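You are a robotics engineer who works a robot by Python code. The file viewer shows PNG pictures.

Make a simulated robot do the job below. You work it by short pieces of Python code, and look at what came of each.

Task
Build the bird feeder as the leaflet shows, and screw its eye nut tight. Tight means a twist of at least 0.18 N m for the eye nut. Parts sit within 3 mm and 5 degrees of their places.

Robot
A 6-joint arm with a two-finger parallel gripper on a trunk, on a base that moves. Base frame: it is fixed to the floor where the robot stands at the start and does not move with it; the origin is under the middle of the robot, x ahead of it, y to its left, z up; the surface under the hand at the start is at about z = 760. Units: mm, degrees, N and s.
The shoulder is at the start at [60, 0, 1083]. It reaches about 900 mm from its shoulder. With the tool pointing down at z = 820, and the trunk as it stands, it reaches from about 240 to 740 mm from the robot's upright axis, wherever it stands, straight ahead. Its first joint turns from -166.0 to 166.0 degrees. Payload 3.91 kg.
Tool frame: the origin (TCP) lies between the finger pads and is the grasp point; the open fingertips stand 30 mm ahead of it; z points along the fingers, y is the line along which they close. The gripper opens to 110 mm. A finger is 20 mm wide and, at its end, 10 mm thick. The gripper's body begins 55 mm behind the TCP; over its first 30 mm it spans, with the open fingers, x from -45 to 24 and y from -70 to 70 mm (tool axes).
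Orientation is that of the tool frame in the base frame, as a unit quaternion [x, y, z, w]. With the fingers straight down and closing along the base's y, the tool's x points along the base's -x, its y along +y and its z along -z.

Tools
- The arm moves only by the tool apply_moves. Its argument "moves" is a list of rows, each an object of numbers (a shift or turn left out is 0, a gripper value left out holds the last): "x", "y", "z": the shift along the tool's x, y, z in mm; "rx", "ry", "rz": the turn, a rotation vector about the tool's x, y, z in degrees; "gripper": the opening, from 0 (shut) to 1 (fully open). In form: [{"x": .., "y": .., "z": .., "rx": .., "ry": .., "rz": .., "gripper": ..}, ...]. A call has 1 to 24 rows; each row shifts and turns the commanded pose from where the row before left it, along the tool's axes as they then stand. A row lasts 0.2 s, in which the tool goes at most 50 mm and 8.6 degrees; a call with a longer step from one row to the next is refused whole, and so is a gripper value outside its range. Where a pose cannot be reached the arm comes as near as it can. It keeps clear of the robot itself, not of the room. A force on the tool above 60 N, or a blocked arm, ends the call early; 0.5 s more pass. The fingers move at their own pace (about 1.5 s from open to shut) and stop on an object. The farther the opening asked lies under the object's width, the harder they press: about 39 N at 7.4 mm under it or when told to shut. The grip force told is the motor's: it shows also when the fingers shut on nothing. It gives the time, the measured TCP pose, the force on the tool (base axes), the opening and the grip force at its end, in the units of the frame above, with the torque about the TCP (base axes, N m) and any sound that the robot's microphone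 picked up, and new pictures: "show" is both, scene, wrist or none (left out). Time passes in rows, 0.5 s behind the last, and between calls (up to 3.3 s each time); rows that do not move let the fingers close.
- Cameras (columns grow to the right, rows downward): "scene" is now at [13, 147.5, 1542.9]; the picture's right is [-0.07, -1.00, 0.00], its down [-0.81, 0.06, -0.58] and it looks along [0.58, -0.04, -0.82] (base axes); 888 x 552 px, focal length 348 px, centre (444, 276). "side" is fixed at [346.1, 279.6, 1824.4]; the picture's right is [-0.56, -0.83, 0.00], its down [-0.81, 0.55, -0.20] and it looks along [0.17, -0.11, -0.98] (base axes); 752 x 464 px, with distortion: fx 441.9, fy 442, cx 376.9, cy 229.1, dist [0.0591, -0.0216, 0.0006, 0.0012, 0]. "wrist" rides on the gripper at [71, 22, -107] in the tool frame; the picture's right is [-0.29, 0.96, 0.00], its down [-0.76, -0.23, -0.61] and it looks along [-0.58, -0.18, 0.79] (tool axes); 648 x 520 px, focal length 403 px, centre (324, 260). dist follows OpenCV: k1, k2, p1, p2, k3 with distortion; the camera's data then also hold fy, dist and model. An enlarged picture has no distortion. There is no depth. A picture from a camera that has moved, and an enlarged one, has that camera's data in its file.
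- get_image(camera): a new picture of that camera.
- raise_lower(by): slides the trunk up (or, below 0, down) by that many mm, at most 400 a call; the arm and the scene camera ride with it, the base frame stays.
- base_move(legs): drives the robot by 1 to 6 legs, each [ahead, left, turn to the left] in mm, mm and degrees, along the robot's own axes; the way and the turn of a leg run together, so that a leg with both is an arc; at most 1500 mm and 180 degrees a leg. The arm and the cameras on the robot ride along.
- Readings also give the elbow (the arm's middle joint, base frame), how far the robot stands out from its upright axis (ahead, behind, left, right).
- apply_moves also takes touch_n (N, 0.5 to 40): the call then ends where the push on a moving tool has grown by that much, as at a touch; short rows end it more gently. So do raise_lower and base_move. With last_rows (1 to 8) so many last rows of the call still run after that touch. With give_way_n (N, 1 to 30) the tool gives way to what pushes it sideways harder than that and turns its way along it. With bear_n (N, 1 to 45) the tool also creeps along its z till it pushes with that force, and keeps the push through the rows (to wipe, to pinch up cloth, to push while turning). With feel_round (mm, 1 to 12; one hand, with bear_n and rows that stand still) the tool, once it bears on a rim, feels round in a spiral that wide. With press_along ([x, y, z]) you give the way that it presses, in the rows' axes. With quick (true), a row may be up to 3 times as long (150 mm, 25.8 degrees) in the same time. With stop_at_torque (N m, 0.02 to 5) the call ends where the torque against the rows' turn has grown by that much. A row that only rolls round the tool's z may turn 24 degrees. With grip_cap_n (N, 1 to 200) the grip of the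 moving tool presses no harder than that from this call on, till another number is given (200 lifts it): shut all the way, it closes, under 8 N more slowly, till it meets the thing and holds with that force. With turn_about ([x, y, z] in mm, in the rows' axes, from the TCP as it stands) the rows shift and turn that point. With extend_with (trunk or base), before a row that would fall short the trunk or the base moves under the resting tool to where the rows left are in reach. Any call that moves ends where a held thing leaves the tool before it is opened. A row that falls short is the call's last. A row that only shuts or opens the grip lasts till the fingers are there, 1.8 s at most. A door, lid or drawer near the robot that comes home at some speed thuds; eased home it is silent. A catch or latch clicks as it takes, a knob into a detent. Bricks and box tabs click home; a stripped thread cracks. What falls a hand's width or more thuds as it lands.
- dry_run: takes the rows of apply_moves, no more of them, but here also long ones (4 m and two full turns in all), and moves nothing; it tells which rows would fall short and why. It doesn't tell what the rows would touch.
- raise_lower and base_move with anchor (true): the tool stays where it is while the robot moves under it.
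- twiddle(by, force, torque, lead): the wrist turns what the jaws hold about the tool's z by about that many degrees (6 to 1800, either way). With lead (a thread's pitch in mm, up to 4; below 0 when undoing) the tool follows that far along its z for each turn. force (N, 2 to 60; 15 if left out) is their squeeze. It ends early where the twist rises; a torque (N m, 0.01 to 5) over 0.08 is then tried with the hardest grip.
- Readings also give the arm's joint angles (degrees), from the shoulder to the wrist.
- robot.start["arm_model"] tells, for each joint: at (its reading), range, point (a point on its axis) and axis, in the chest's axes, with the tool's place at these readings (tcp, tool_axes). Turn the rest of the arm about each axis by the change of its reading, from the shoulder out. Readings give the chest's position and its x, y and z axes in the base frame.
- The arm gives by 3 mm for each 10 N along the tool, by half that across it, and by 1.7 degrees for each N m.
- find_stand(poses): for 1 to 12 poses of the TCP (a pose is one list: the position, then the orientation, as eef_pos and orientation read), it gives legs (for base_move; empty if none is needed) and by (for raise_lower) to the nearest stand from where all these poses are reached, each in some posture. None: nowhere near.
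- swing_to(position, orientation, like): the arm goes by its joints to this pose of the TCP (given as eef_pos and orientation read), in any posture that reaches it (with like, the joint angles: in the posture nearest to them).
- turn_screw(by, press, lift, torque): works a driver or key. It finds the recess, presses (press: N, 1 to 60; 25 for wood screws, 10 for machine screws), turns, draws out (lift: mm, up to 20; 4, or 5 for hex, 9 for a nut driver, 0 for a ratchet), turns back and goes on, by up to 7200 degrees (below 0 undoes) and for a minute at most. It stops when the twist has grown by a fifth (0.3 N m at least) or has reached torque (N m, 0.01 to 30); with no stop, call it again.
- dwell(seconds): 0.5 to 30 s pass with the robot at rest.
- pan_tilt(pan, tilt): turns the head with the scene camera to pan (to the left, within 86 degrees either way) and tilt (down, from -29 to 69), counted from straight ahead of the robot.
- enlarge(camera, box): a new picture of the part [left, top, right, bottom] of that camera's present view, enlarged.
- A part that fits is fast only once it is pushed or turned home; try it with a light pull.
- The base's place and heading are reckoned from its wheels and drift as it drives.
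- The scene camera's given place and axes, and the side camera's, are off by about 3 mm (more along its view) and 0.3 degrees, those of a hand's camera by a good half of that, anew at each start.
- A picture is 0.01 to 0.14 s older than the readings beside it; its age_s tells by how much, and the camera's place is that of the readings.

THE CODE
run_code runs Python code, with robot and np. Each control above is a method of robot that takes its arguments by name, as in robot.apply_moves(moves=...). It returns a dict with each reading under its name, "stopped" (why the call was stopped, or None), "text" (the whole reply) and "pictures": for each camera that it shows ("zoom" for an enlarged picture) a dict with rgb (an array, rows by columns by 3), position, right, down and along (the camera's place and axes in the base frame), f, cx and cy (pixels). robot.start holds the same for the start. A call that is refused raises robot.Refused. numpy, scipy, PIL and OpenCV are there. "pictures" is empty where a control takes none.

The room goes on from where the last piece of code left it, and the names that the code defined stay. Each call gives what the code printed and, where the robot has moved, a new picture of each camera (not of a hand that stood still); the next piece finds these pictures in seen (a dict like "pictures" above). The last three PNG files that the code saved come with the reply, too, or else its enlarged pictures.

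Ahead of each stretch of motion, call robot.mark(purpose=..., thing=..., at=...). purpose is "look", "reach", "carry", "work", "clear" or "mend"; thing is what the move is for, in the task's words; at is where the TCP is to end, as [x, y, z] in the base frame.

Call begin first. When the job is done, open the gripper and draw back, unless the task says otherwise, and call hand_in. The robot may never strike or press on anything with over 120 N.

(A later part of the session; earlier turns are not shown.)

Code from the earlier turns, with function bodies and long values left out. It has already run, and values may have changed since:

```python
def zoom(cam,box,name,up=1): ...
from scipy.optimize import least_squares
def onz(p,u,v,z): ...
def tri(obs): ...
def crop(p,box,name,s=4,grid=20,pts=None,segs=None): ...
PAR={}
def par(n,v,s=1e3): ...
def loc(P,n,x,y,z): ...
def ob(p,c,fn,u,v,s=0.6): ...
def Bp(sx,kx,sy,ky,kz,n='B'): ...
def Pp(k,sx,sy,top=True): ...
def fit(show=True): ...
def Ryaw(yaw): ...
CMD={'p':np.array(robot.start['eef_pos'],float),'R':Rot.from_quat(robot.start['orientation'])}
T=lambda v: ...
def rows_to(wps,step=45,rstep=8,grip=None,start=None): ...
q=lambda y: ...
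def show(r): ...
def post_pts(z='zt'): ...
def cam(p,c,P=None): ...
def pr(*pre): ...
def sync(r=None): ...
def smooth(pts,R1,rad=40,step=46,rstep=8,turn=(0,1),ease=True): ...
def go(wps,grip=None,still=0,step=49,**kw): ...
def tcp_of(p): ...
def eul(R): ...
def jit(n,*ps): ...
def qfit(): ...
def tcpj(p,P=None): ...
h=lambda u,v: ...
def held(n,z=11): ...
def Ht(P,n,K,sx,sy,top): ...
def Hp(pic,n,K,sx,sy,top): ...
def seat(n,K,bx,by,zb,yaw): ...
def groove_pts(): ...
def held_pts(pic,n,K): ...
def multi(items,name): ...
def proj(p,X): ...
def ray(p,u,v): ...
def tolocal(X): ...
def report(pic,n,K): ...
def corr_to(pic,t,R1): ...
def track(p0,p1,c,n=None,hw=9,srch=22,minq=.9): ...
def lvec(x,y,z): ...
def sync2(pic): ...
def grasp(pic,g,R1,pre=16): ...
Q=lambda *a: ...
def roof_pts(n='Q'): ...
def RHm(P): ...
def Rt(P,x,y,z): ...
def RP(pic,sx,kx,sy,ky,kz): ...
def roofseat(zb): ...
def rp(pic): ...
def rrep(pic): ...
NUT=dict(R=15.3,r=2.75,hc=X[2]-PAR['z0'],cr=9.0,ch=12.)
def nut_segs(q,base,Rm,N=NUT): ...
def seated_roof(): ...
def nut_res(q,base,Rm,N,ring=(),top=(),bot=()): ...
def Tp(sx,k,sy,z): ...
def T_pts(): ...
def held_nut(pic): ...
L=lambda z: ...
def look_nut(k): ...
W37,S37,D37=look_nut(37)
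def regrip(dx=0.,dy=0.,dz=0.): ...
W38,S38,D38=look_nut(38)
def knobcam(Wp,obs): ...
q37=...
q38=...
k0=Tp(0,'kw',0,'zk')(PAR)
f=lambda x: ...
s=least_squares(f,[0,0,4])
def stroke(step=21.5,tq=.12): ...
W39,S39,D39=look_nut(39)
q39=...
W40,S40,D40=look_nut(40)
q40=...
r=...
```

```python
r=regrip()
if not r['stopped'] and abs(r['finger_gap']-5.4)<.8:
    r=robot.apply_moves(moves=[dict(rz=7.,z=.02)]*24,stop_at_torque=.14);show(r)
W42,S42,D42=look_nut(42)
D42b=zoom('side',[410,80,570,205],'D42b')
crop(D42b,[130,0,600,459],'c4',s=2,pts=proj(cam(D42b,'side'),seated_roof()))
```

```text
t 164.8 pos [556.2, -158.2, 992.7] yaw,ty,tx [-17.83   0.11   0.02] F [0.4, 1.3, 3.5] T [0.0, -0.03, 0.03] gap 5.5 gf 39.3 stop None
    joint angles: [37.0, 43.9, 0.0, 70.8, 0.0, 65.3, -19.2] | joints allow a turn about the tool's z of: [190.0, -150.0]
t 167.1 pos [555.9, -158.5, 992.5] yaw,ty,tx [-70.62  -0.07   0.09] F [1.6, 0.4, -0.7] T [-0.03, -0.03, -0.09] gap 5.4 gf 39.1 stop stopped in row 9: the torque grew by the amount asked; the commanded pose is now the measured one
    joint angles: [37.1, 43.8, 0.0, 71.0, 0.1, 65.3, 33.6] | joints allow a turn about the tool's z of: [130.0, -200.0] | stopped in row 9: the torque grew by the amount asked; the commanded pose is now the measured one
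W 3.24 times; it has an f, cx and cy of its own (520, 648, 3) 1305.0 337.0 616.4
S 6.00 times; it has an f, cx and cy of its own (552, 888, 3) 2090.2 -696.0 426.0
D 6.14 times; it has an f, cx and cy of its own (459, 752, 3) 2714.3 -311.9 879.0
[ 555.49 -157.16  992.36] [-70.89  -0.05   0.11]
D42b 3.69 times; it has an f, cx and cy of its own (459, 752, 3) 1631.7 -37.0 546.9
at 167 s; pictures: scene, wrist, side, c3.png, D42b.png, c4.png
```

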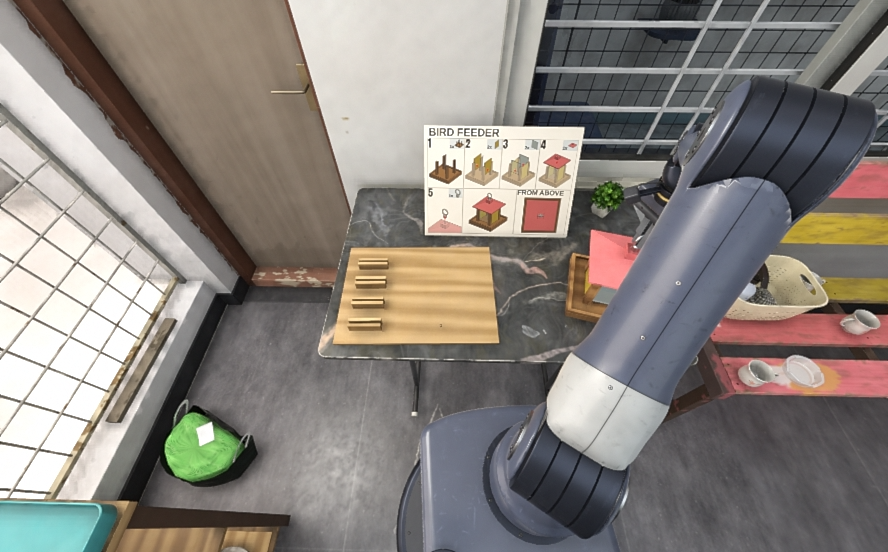

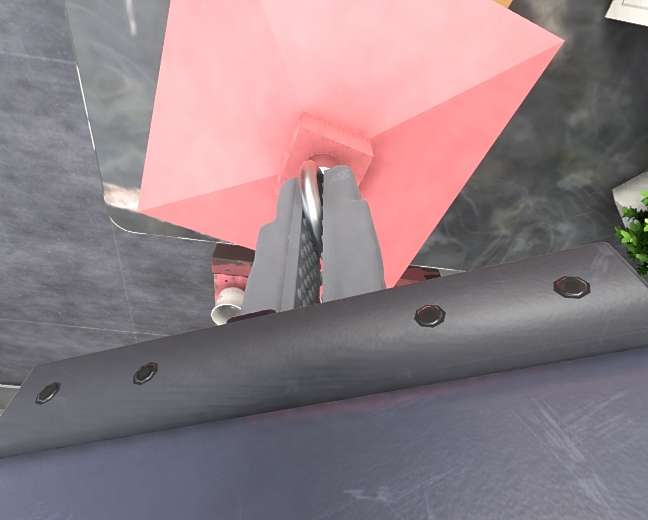

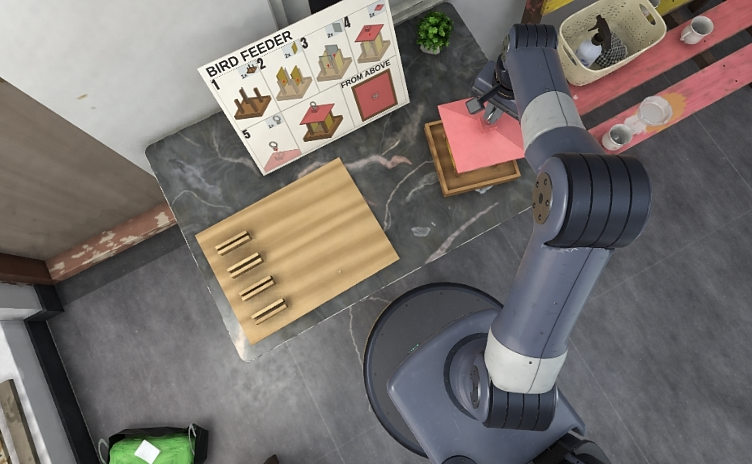

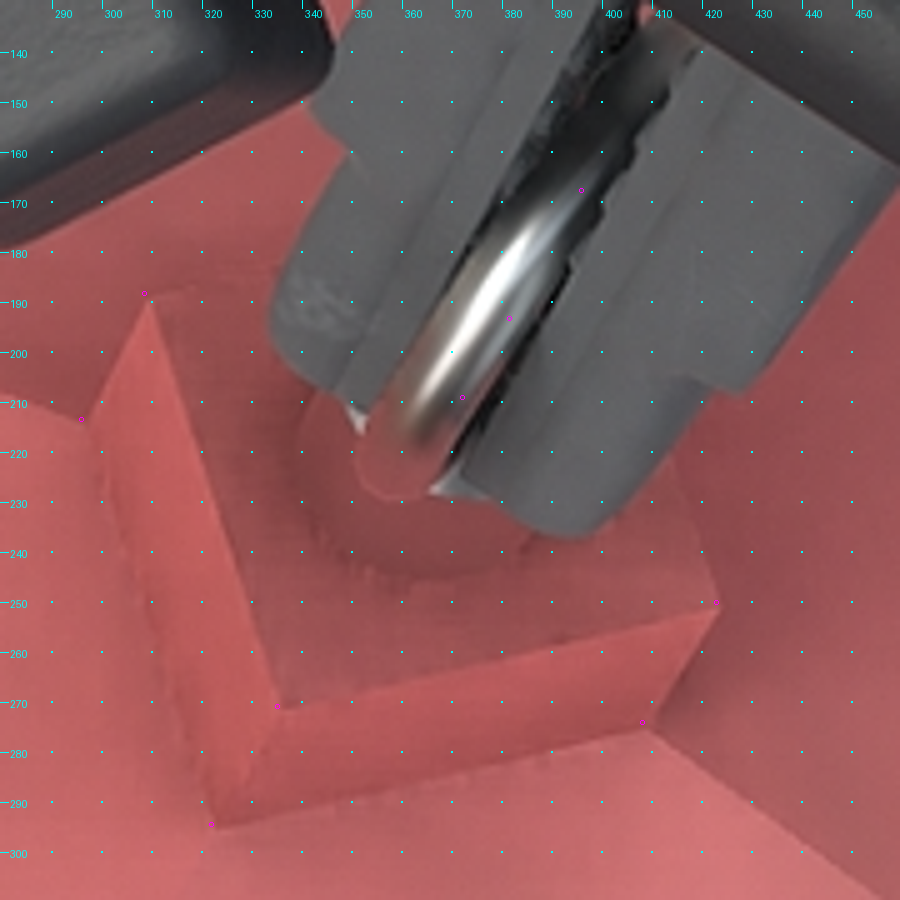

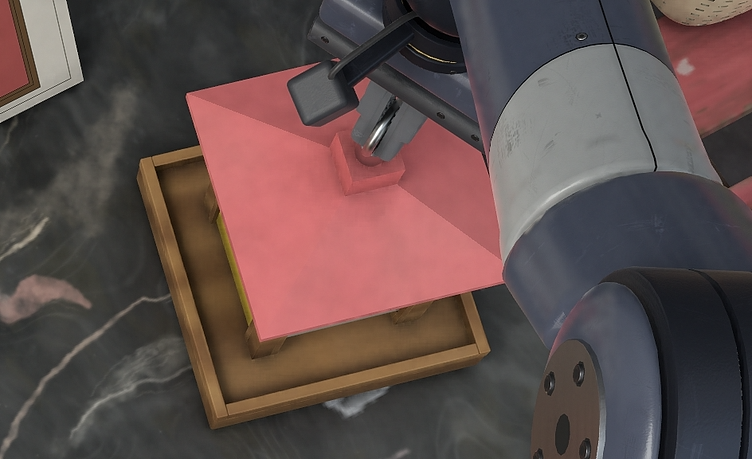

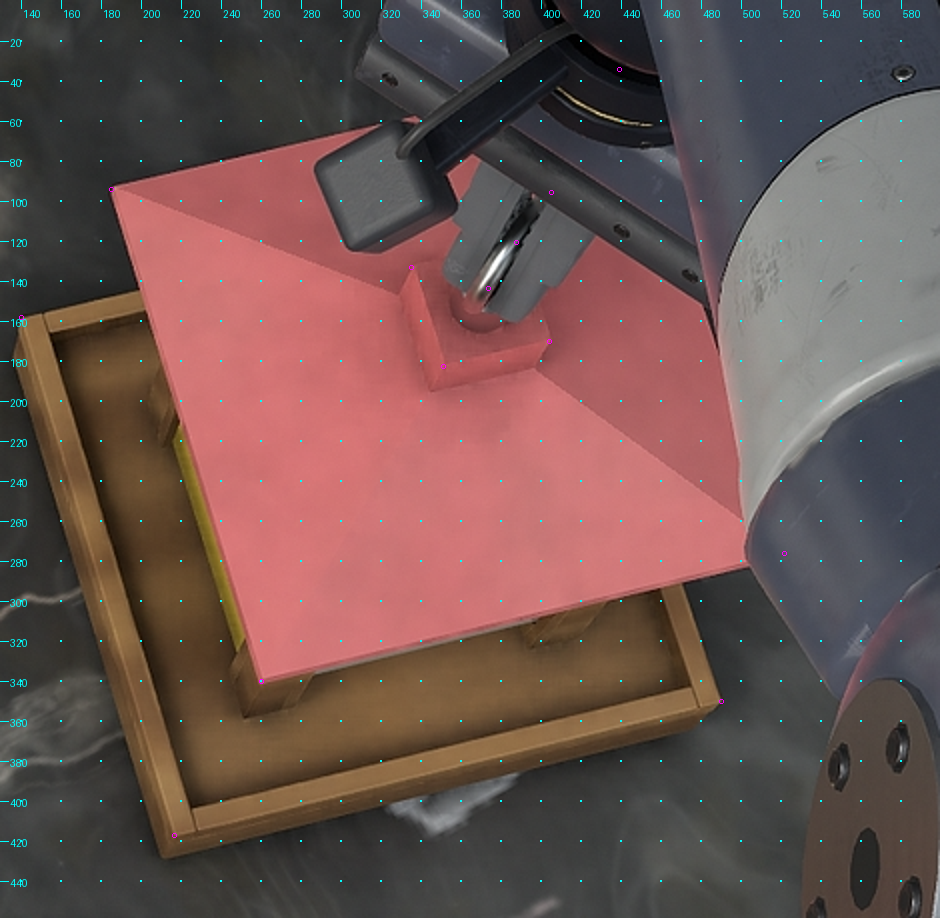

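```python
for i in range(3):
    r=robot.apply_moves(moves=[dict(rz=1.5)]*3+[dict(x=0.)]*2,stop_at_torque=.45);show(r)
    if r['stopped'] or abs(r['wrist_torque'][2])>=.25: break
D43b=zoom('side',[410,80,570,205],'D43b')
crop(D43b,[130,0,600,459],'c4',s=2,pts=proj(cam(D43b,'side'),seated_roof()))
```

```text
t 168.5 pos [555.9, -158.5, 992.5] yaw,ty,tx [-74.89  -0.05   0.25] F [1.2, 0.9, -2.3] T [0.04, 0.05, 0.14] gap 5.4 gf 39.0 stop None
    mean force: [0.76, 0.76, -1.38] | joint angles: [37.1, 43.8, 0.0, 71.0, 0.1, 65.3, 37.8] | joints allow a turn about the tool's z of: [130.0, -210.0]
t 169.6 pos [555.9, -158.5, 992.5] yaw,ty,tx [-79.13   0.09   0.07] F [-2.5, 0.3, -0.4] T [-0.08, -0.14, 0.22] gap 5.4 gf 38.9 stop None
    mean force: [-1.96, 1.58, 1.27] | joint angles: [37.1, 43.9, 0.0, 70.8, 0.1, 65.3, 42.1] | joints allow a turn about the tool's z of: [130.0, -210.0]
t 170.7 pos [555.9, -158.5, 992.5] yaw,ty,tx [-83.51   0.09   0.08] F [-3.2, 1.8, 0.9] T [-0.04, -0.02, 0.38] gap 5.5 gf 39.1 stop None
    mean force: [-3.07, 1.13, -0.7] | joint angles: [37.1, 43.9, 0.0, 70.8, 0.0, 65.4, 46.5] | joints allow a turn about the tool's z of: [120.0, -220.0]
D43b 3.69 times; it has an f, cx and cy of its own (459, 752, 3) 1631.7 -37.0 546.9
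at 171 s; pictures: scene, wrist, side, D43b.png, c4.png
```

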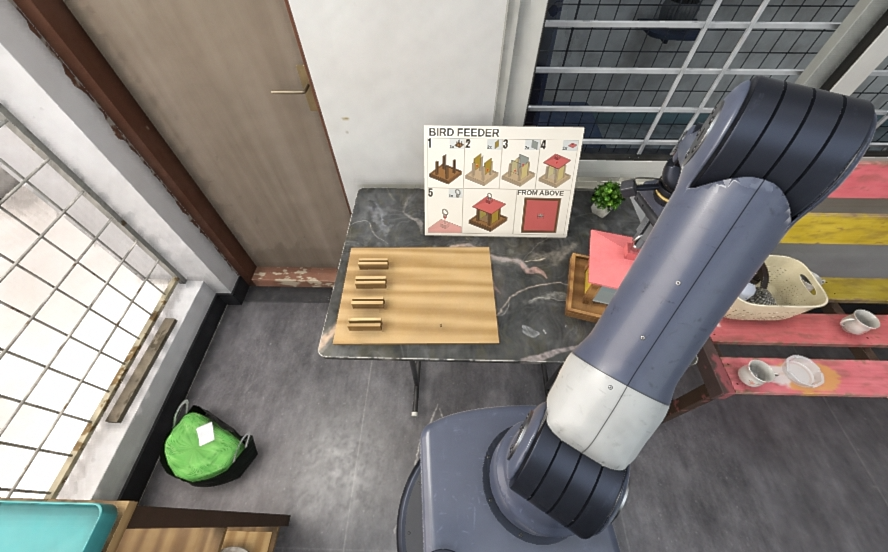

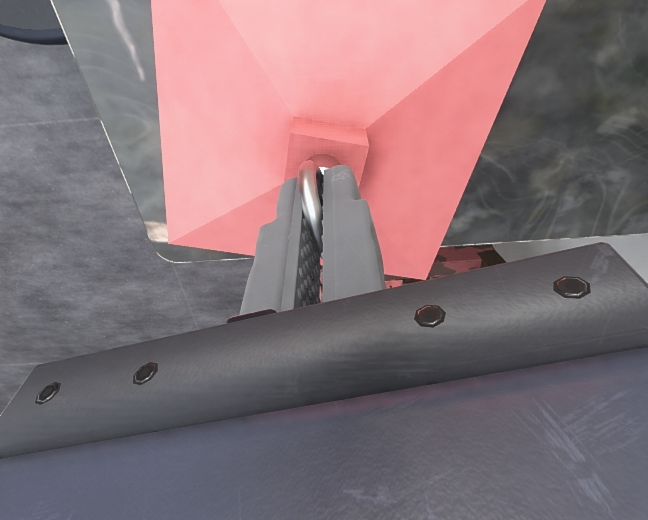

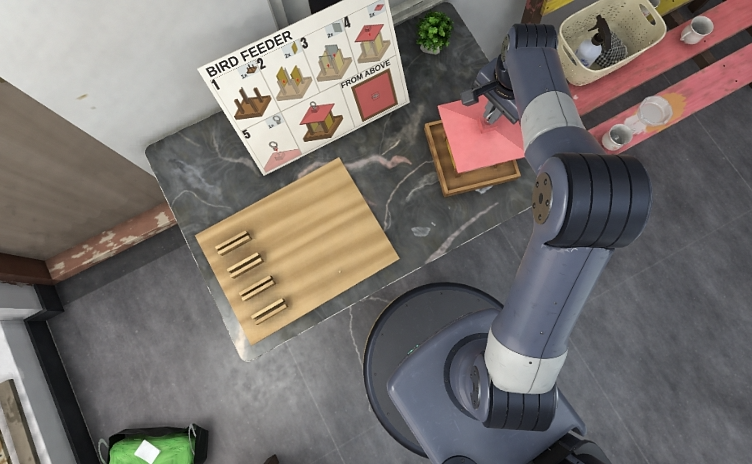

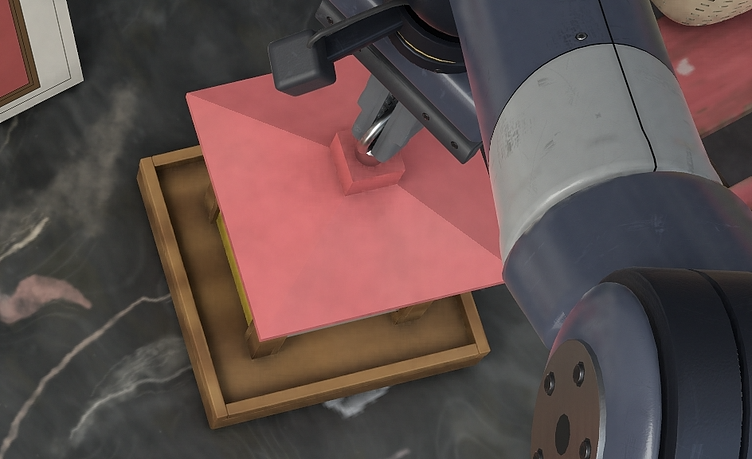

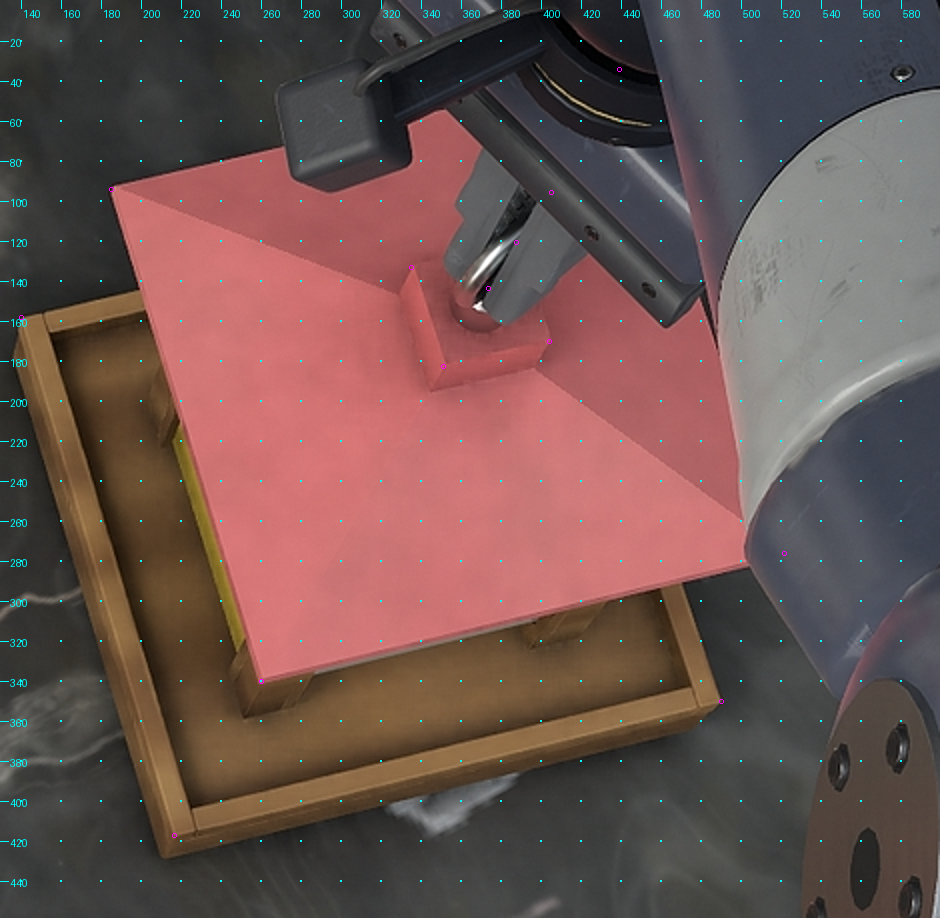

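```python
sync()
p0=CMD['p'].copy();tgt=np.array([520.,-90.,1100.])
robot.mark(purpose='clear',thing='eye nut',at=[float(v) for v in tgt])
show(robot.apply_moves(moves=[dict(gripper=40/110)]))
r=go(smooth([p0+[0,0,85],tgt],CMD['R'],rad=40),grip=1.0,still=1)
D44=zoom('side',[410,80,570,205],'D44');S44=zoom('scene',[535,222,705,336],'S44')
W44=zoom('wrist',[130,60,480,340],'W44')
crop(D44,[130,0,600,459],'c1',s=2,grid=0,pts=proj(cam(D44,'side'),seated_roof()))
crop(S44,[150,0,700,552],'c2',s=2,grid=0,pts=proj(cam(S44,'scene'),seated_roof()))
crop(W44,[0,0,648,520],'c3',s=2,grid=0,pts=proj(cam(W44,'wrist'),seated_roof()))
```

```text
t 171.5 pos [556.9, -158.5, 992.5] yaw,ty,tx [-84.     0.09   0.08] F [-0.7, -0.2, 0.1] T [-0.01, 0.0, 0.0] gap 40.6 gf 0.0 stop None
    mean force: [-0.84, 0.49, -0.28] | joint angles: [37.0, 44.0, 0.0, 70.6, 0.0, 65.5, 47.0] | joints allow a turn about the tool's z of: [120.0, -220.0]
t 173.0 pos [519.7, -89.8, 1099.0] yaw,ty,tx [-84.09   0.16  -0.01] F [0.7, 0.6, -0.7] T [0.02, 0.0, 0.02] gap 109.5 gf 0.1 stop None
    joint angles: [32.8, 26.9, 0.0, 78.3, 0.0, 74.9, 51.3] | joints allow a turn about the tool's z of: [120.0, -220.0]
    rows 6 cmd [ 520.  -90. 1100.] err [-0.3  0.2 -1. ]
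D44 3.69 times; it has an f, cx and cy of its own (459, 752, 3) 1631.7 -37.0 546.9
S44 4.84 times; it has an f, cx and cy of its own (552, 888, 3) 1686.9 -408.2 261.5
W44 1.85 times; it has an f, cx and cy of its own (520, 648, 3) 745.7 359.2 371.1
at 173 s; pictures: scene, wrist, side, c1.png, c2.png, c3.png
```

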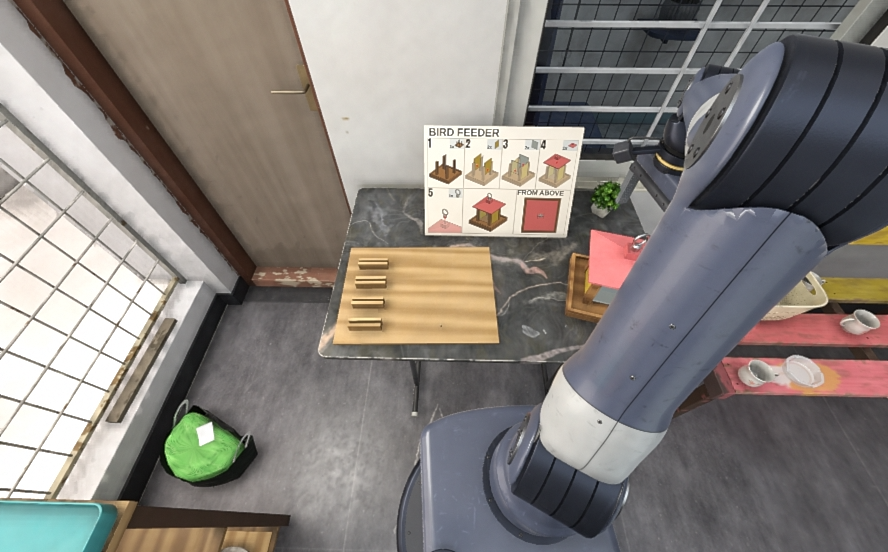

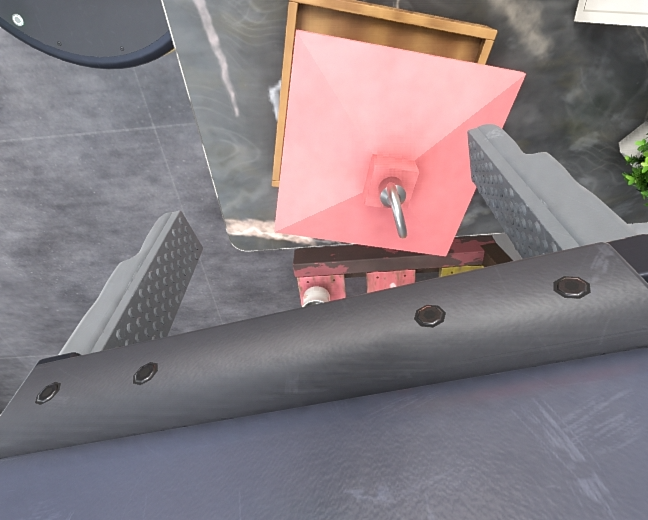

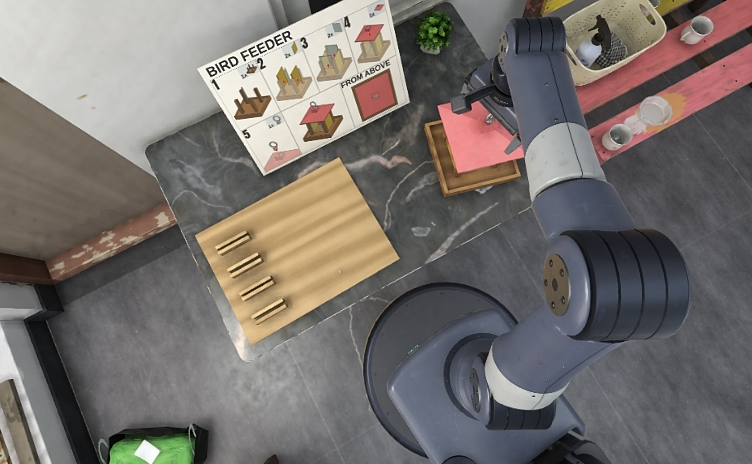

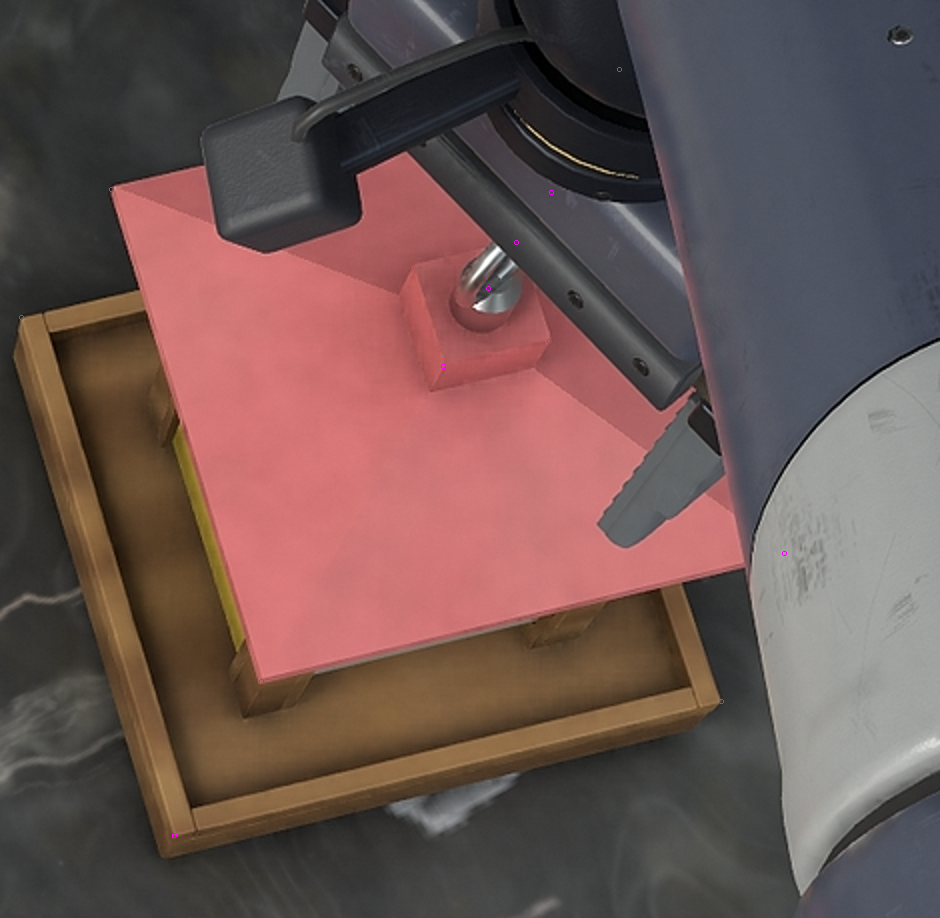

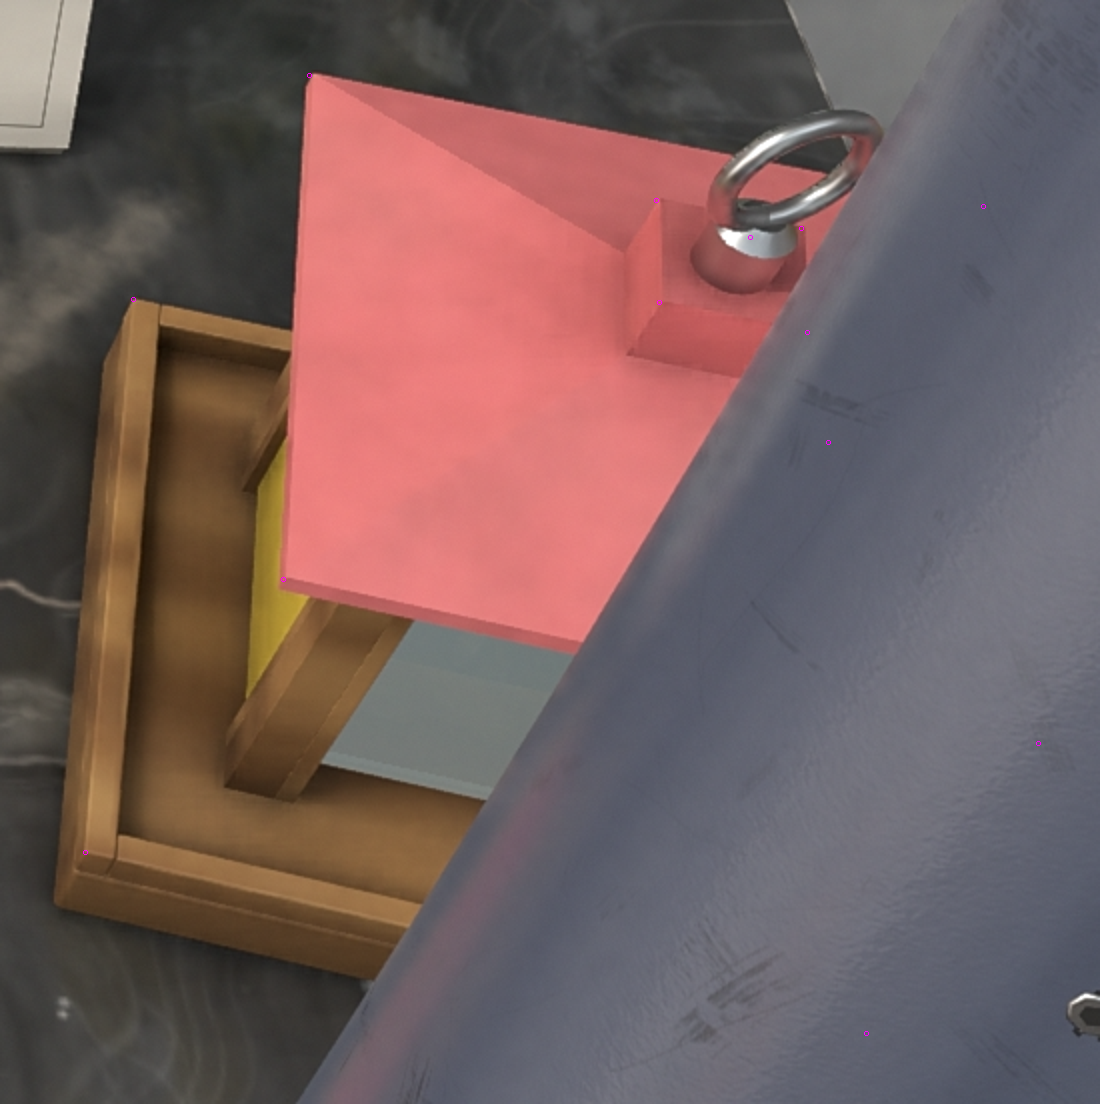

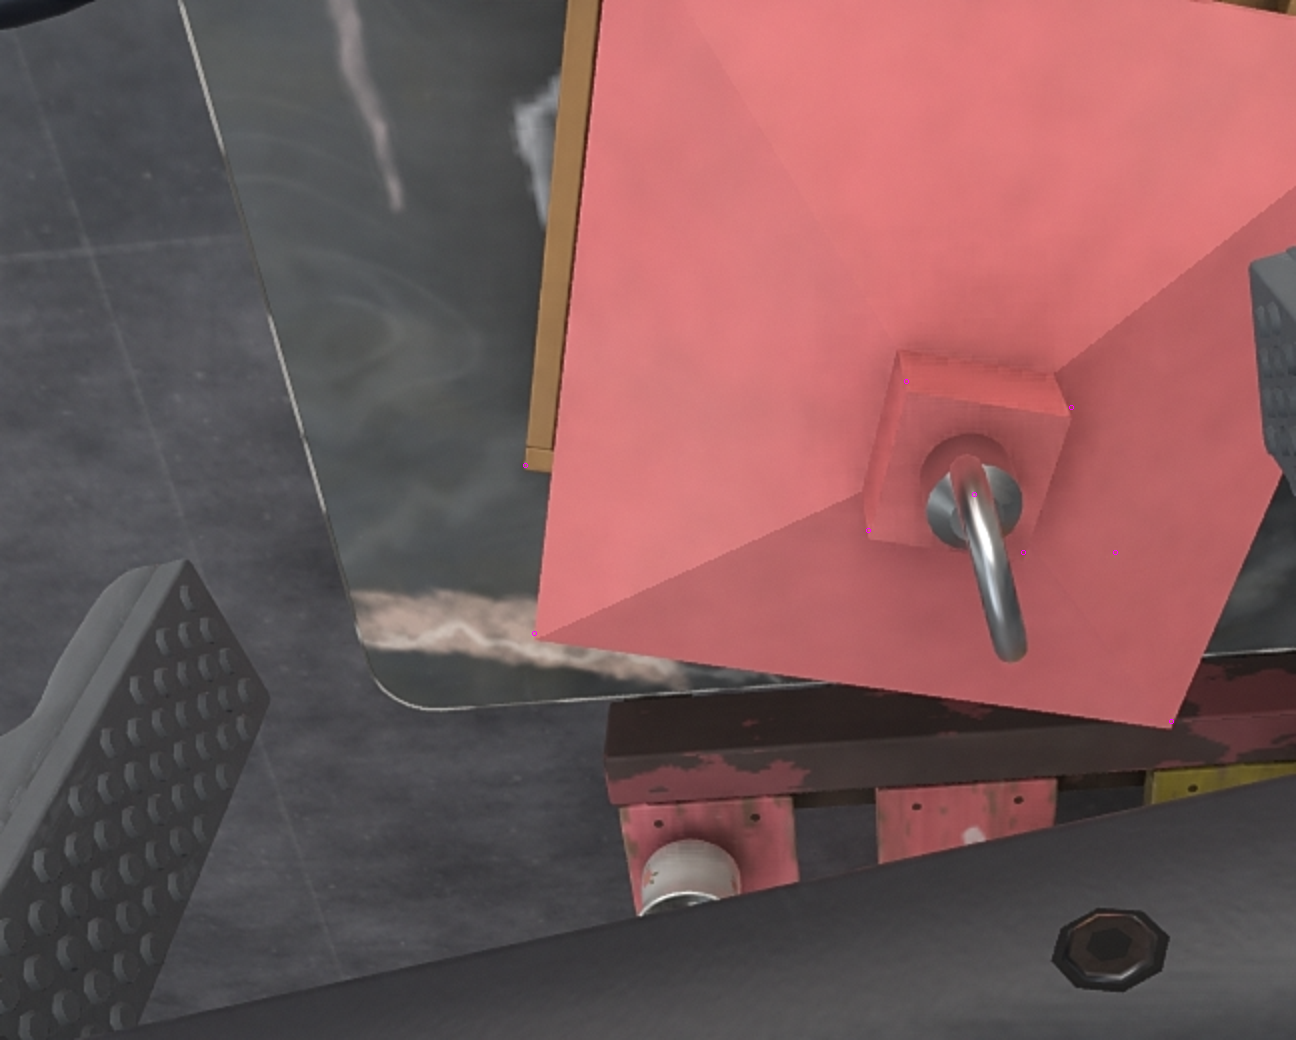

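Request:
hand_in()

```text
Handed in.
```

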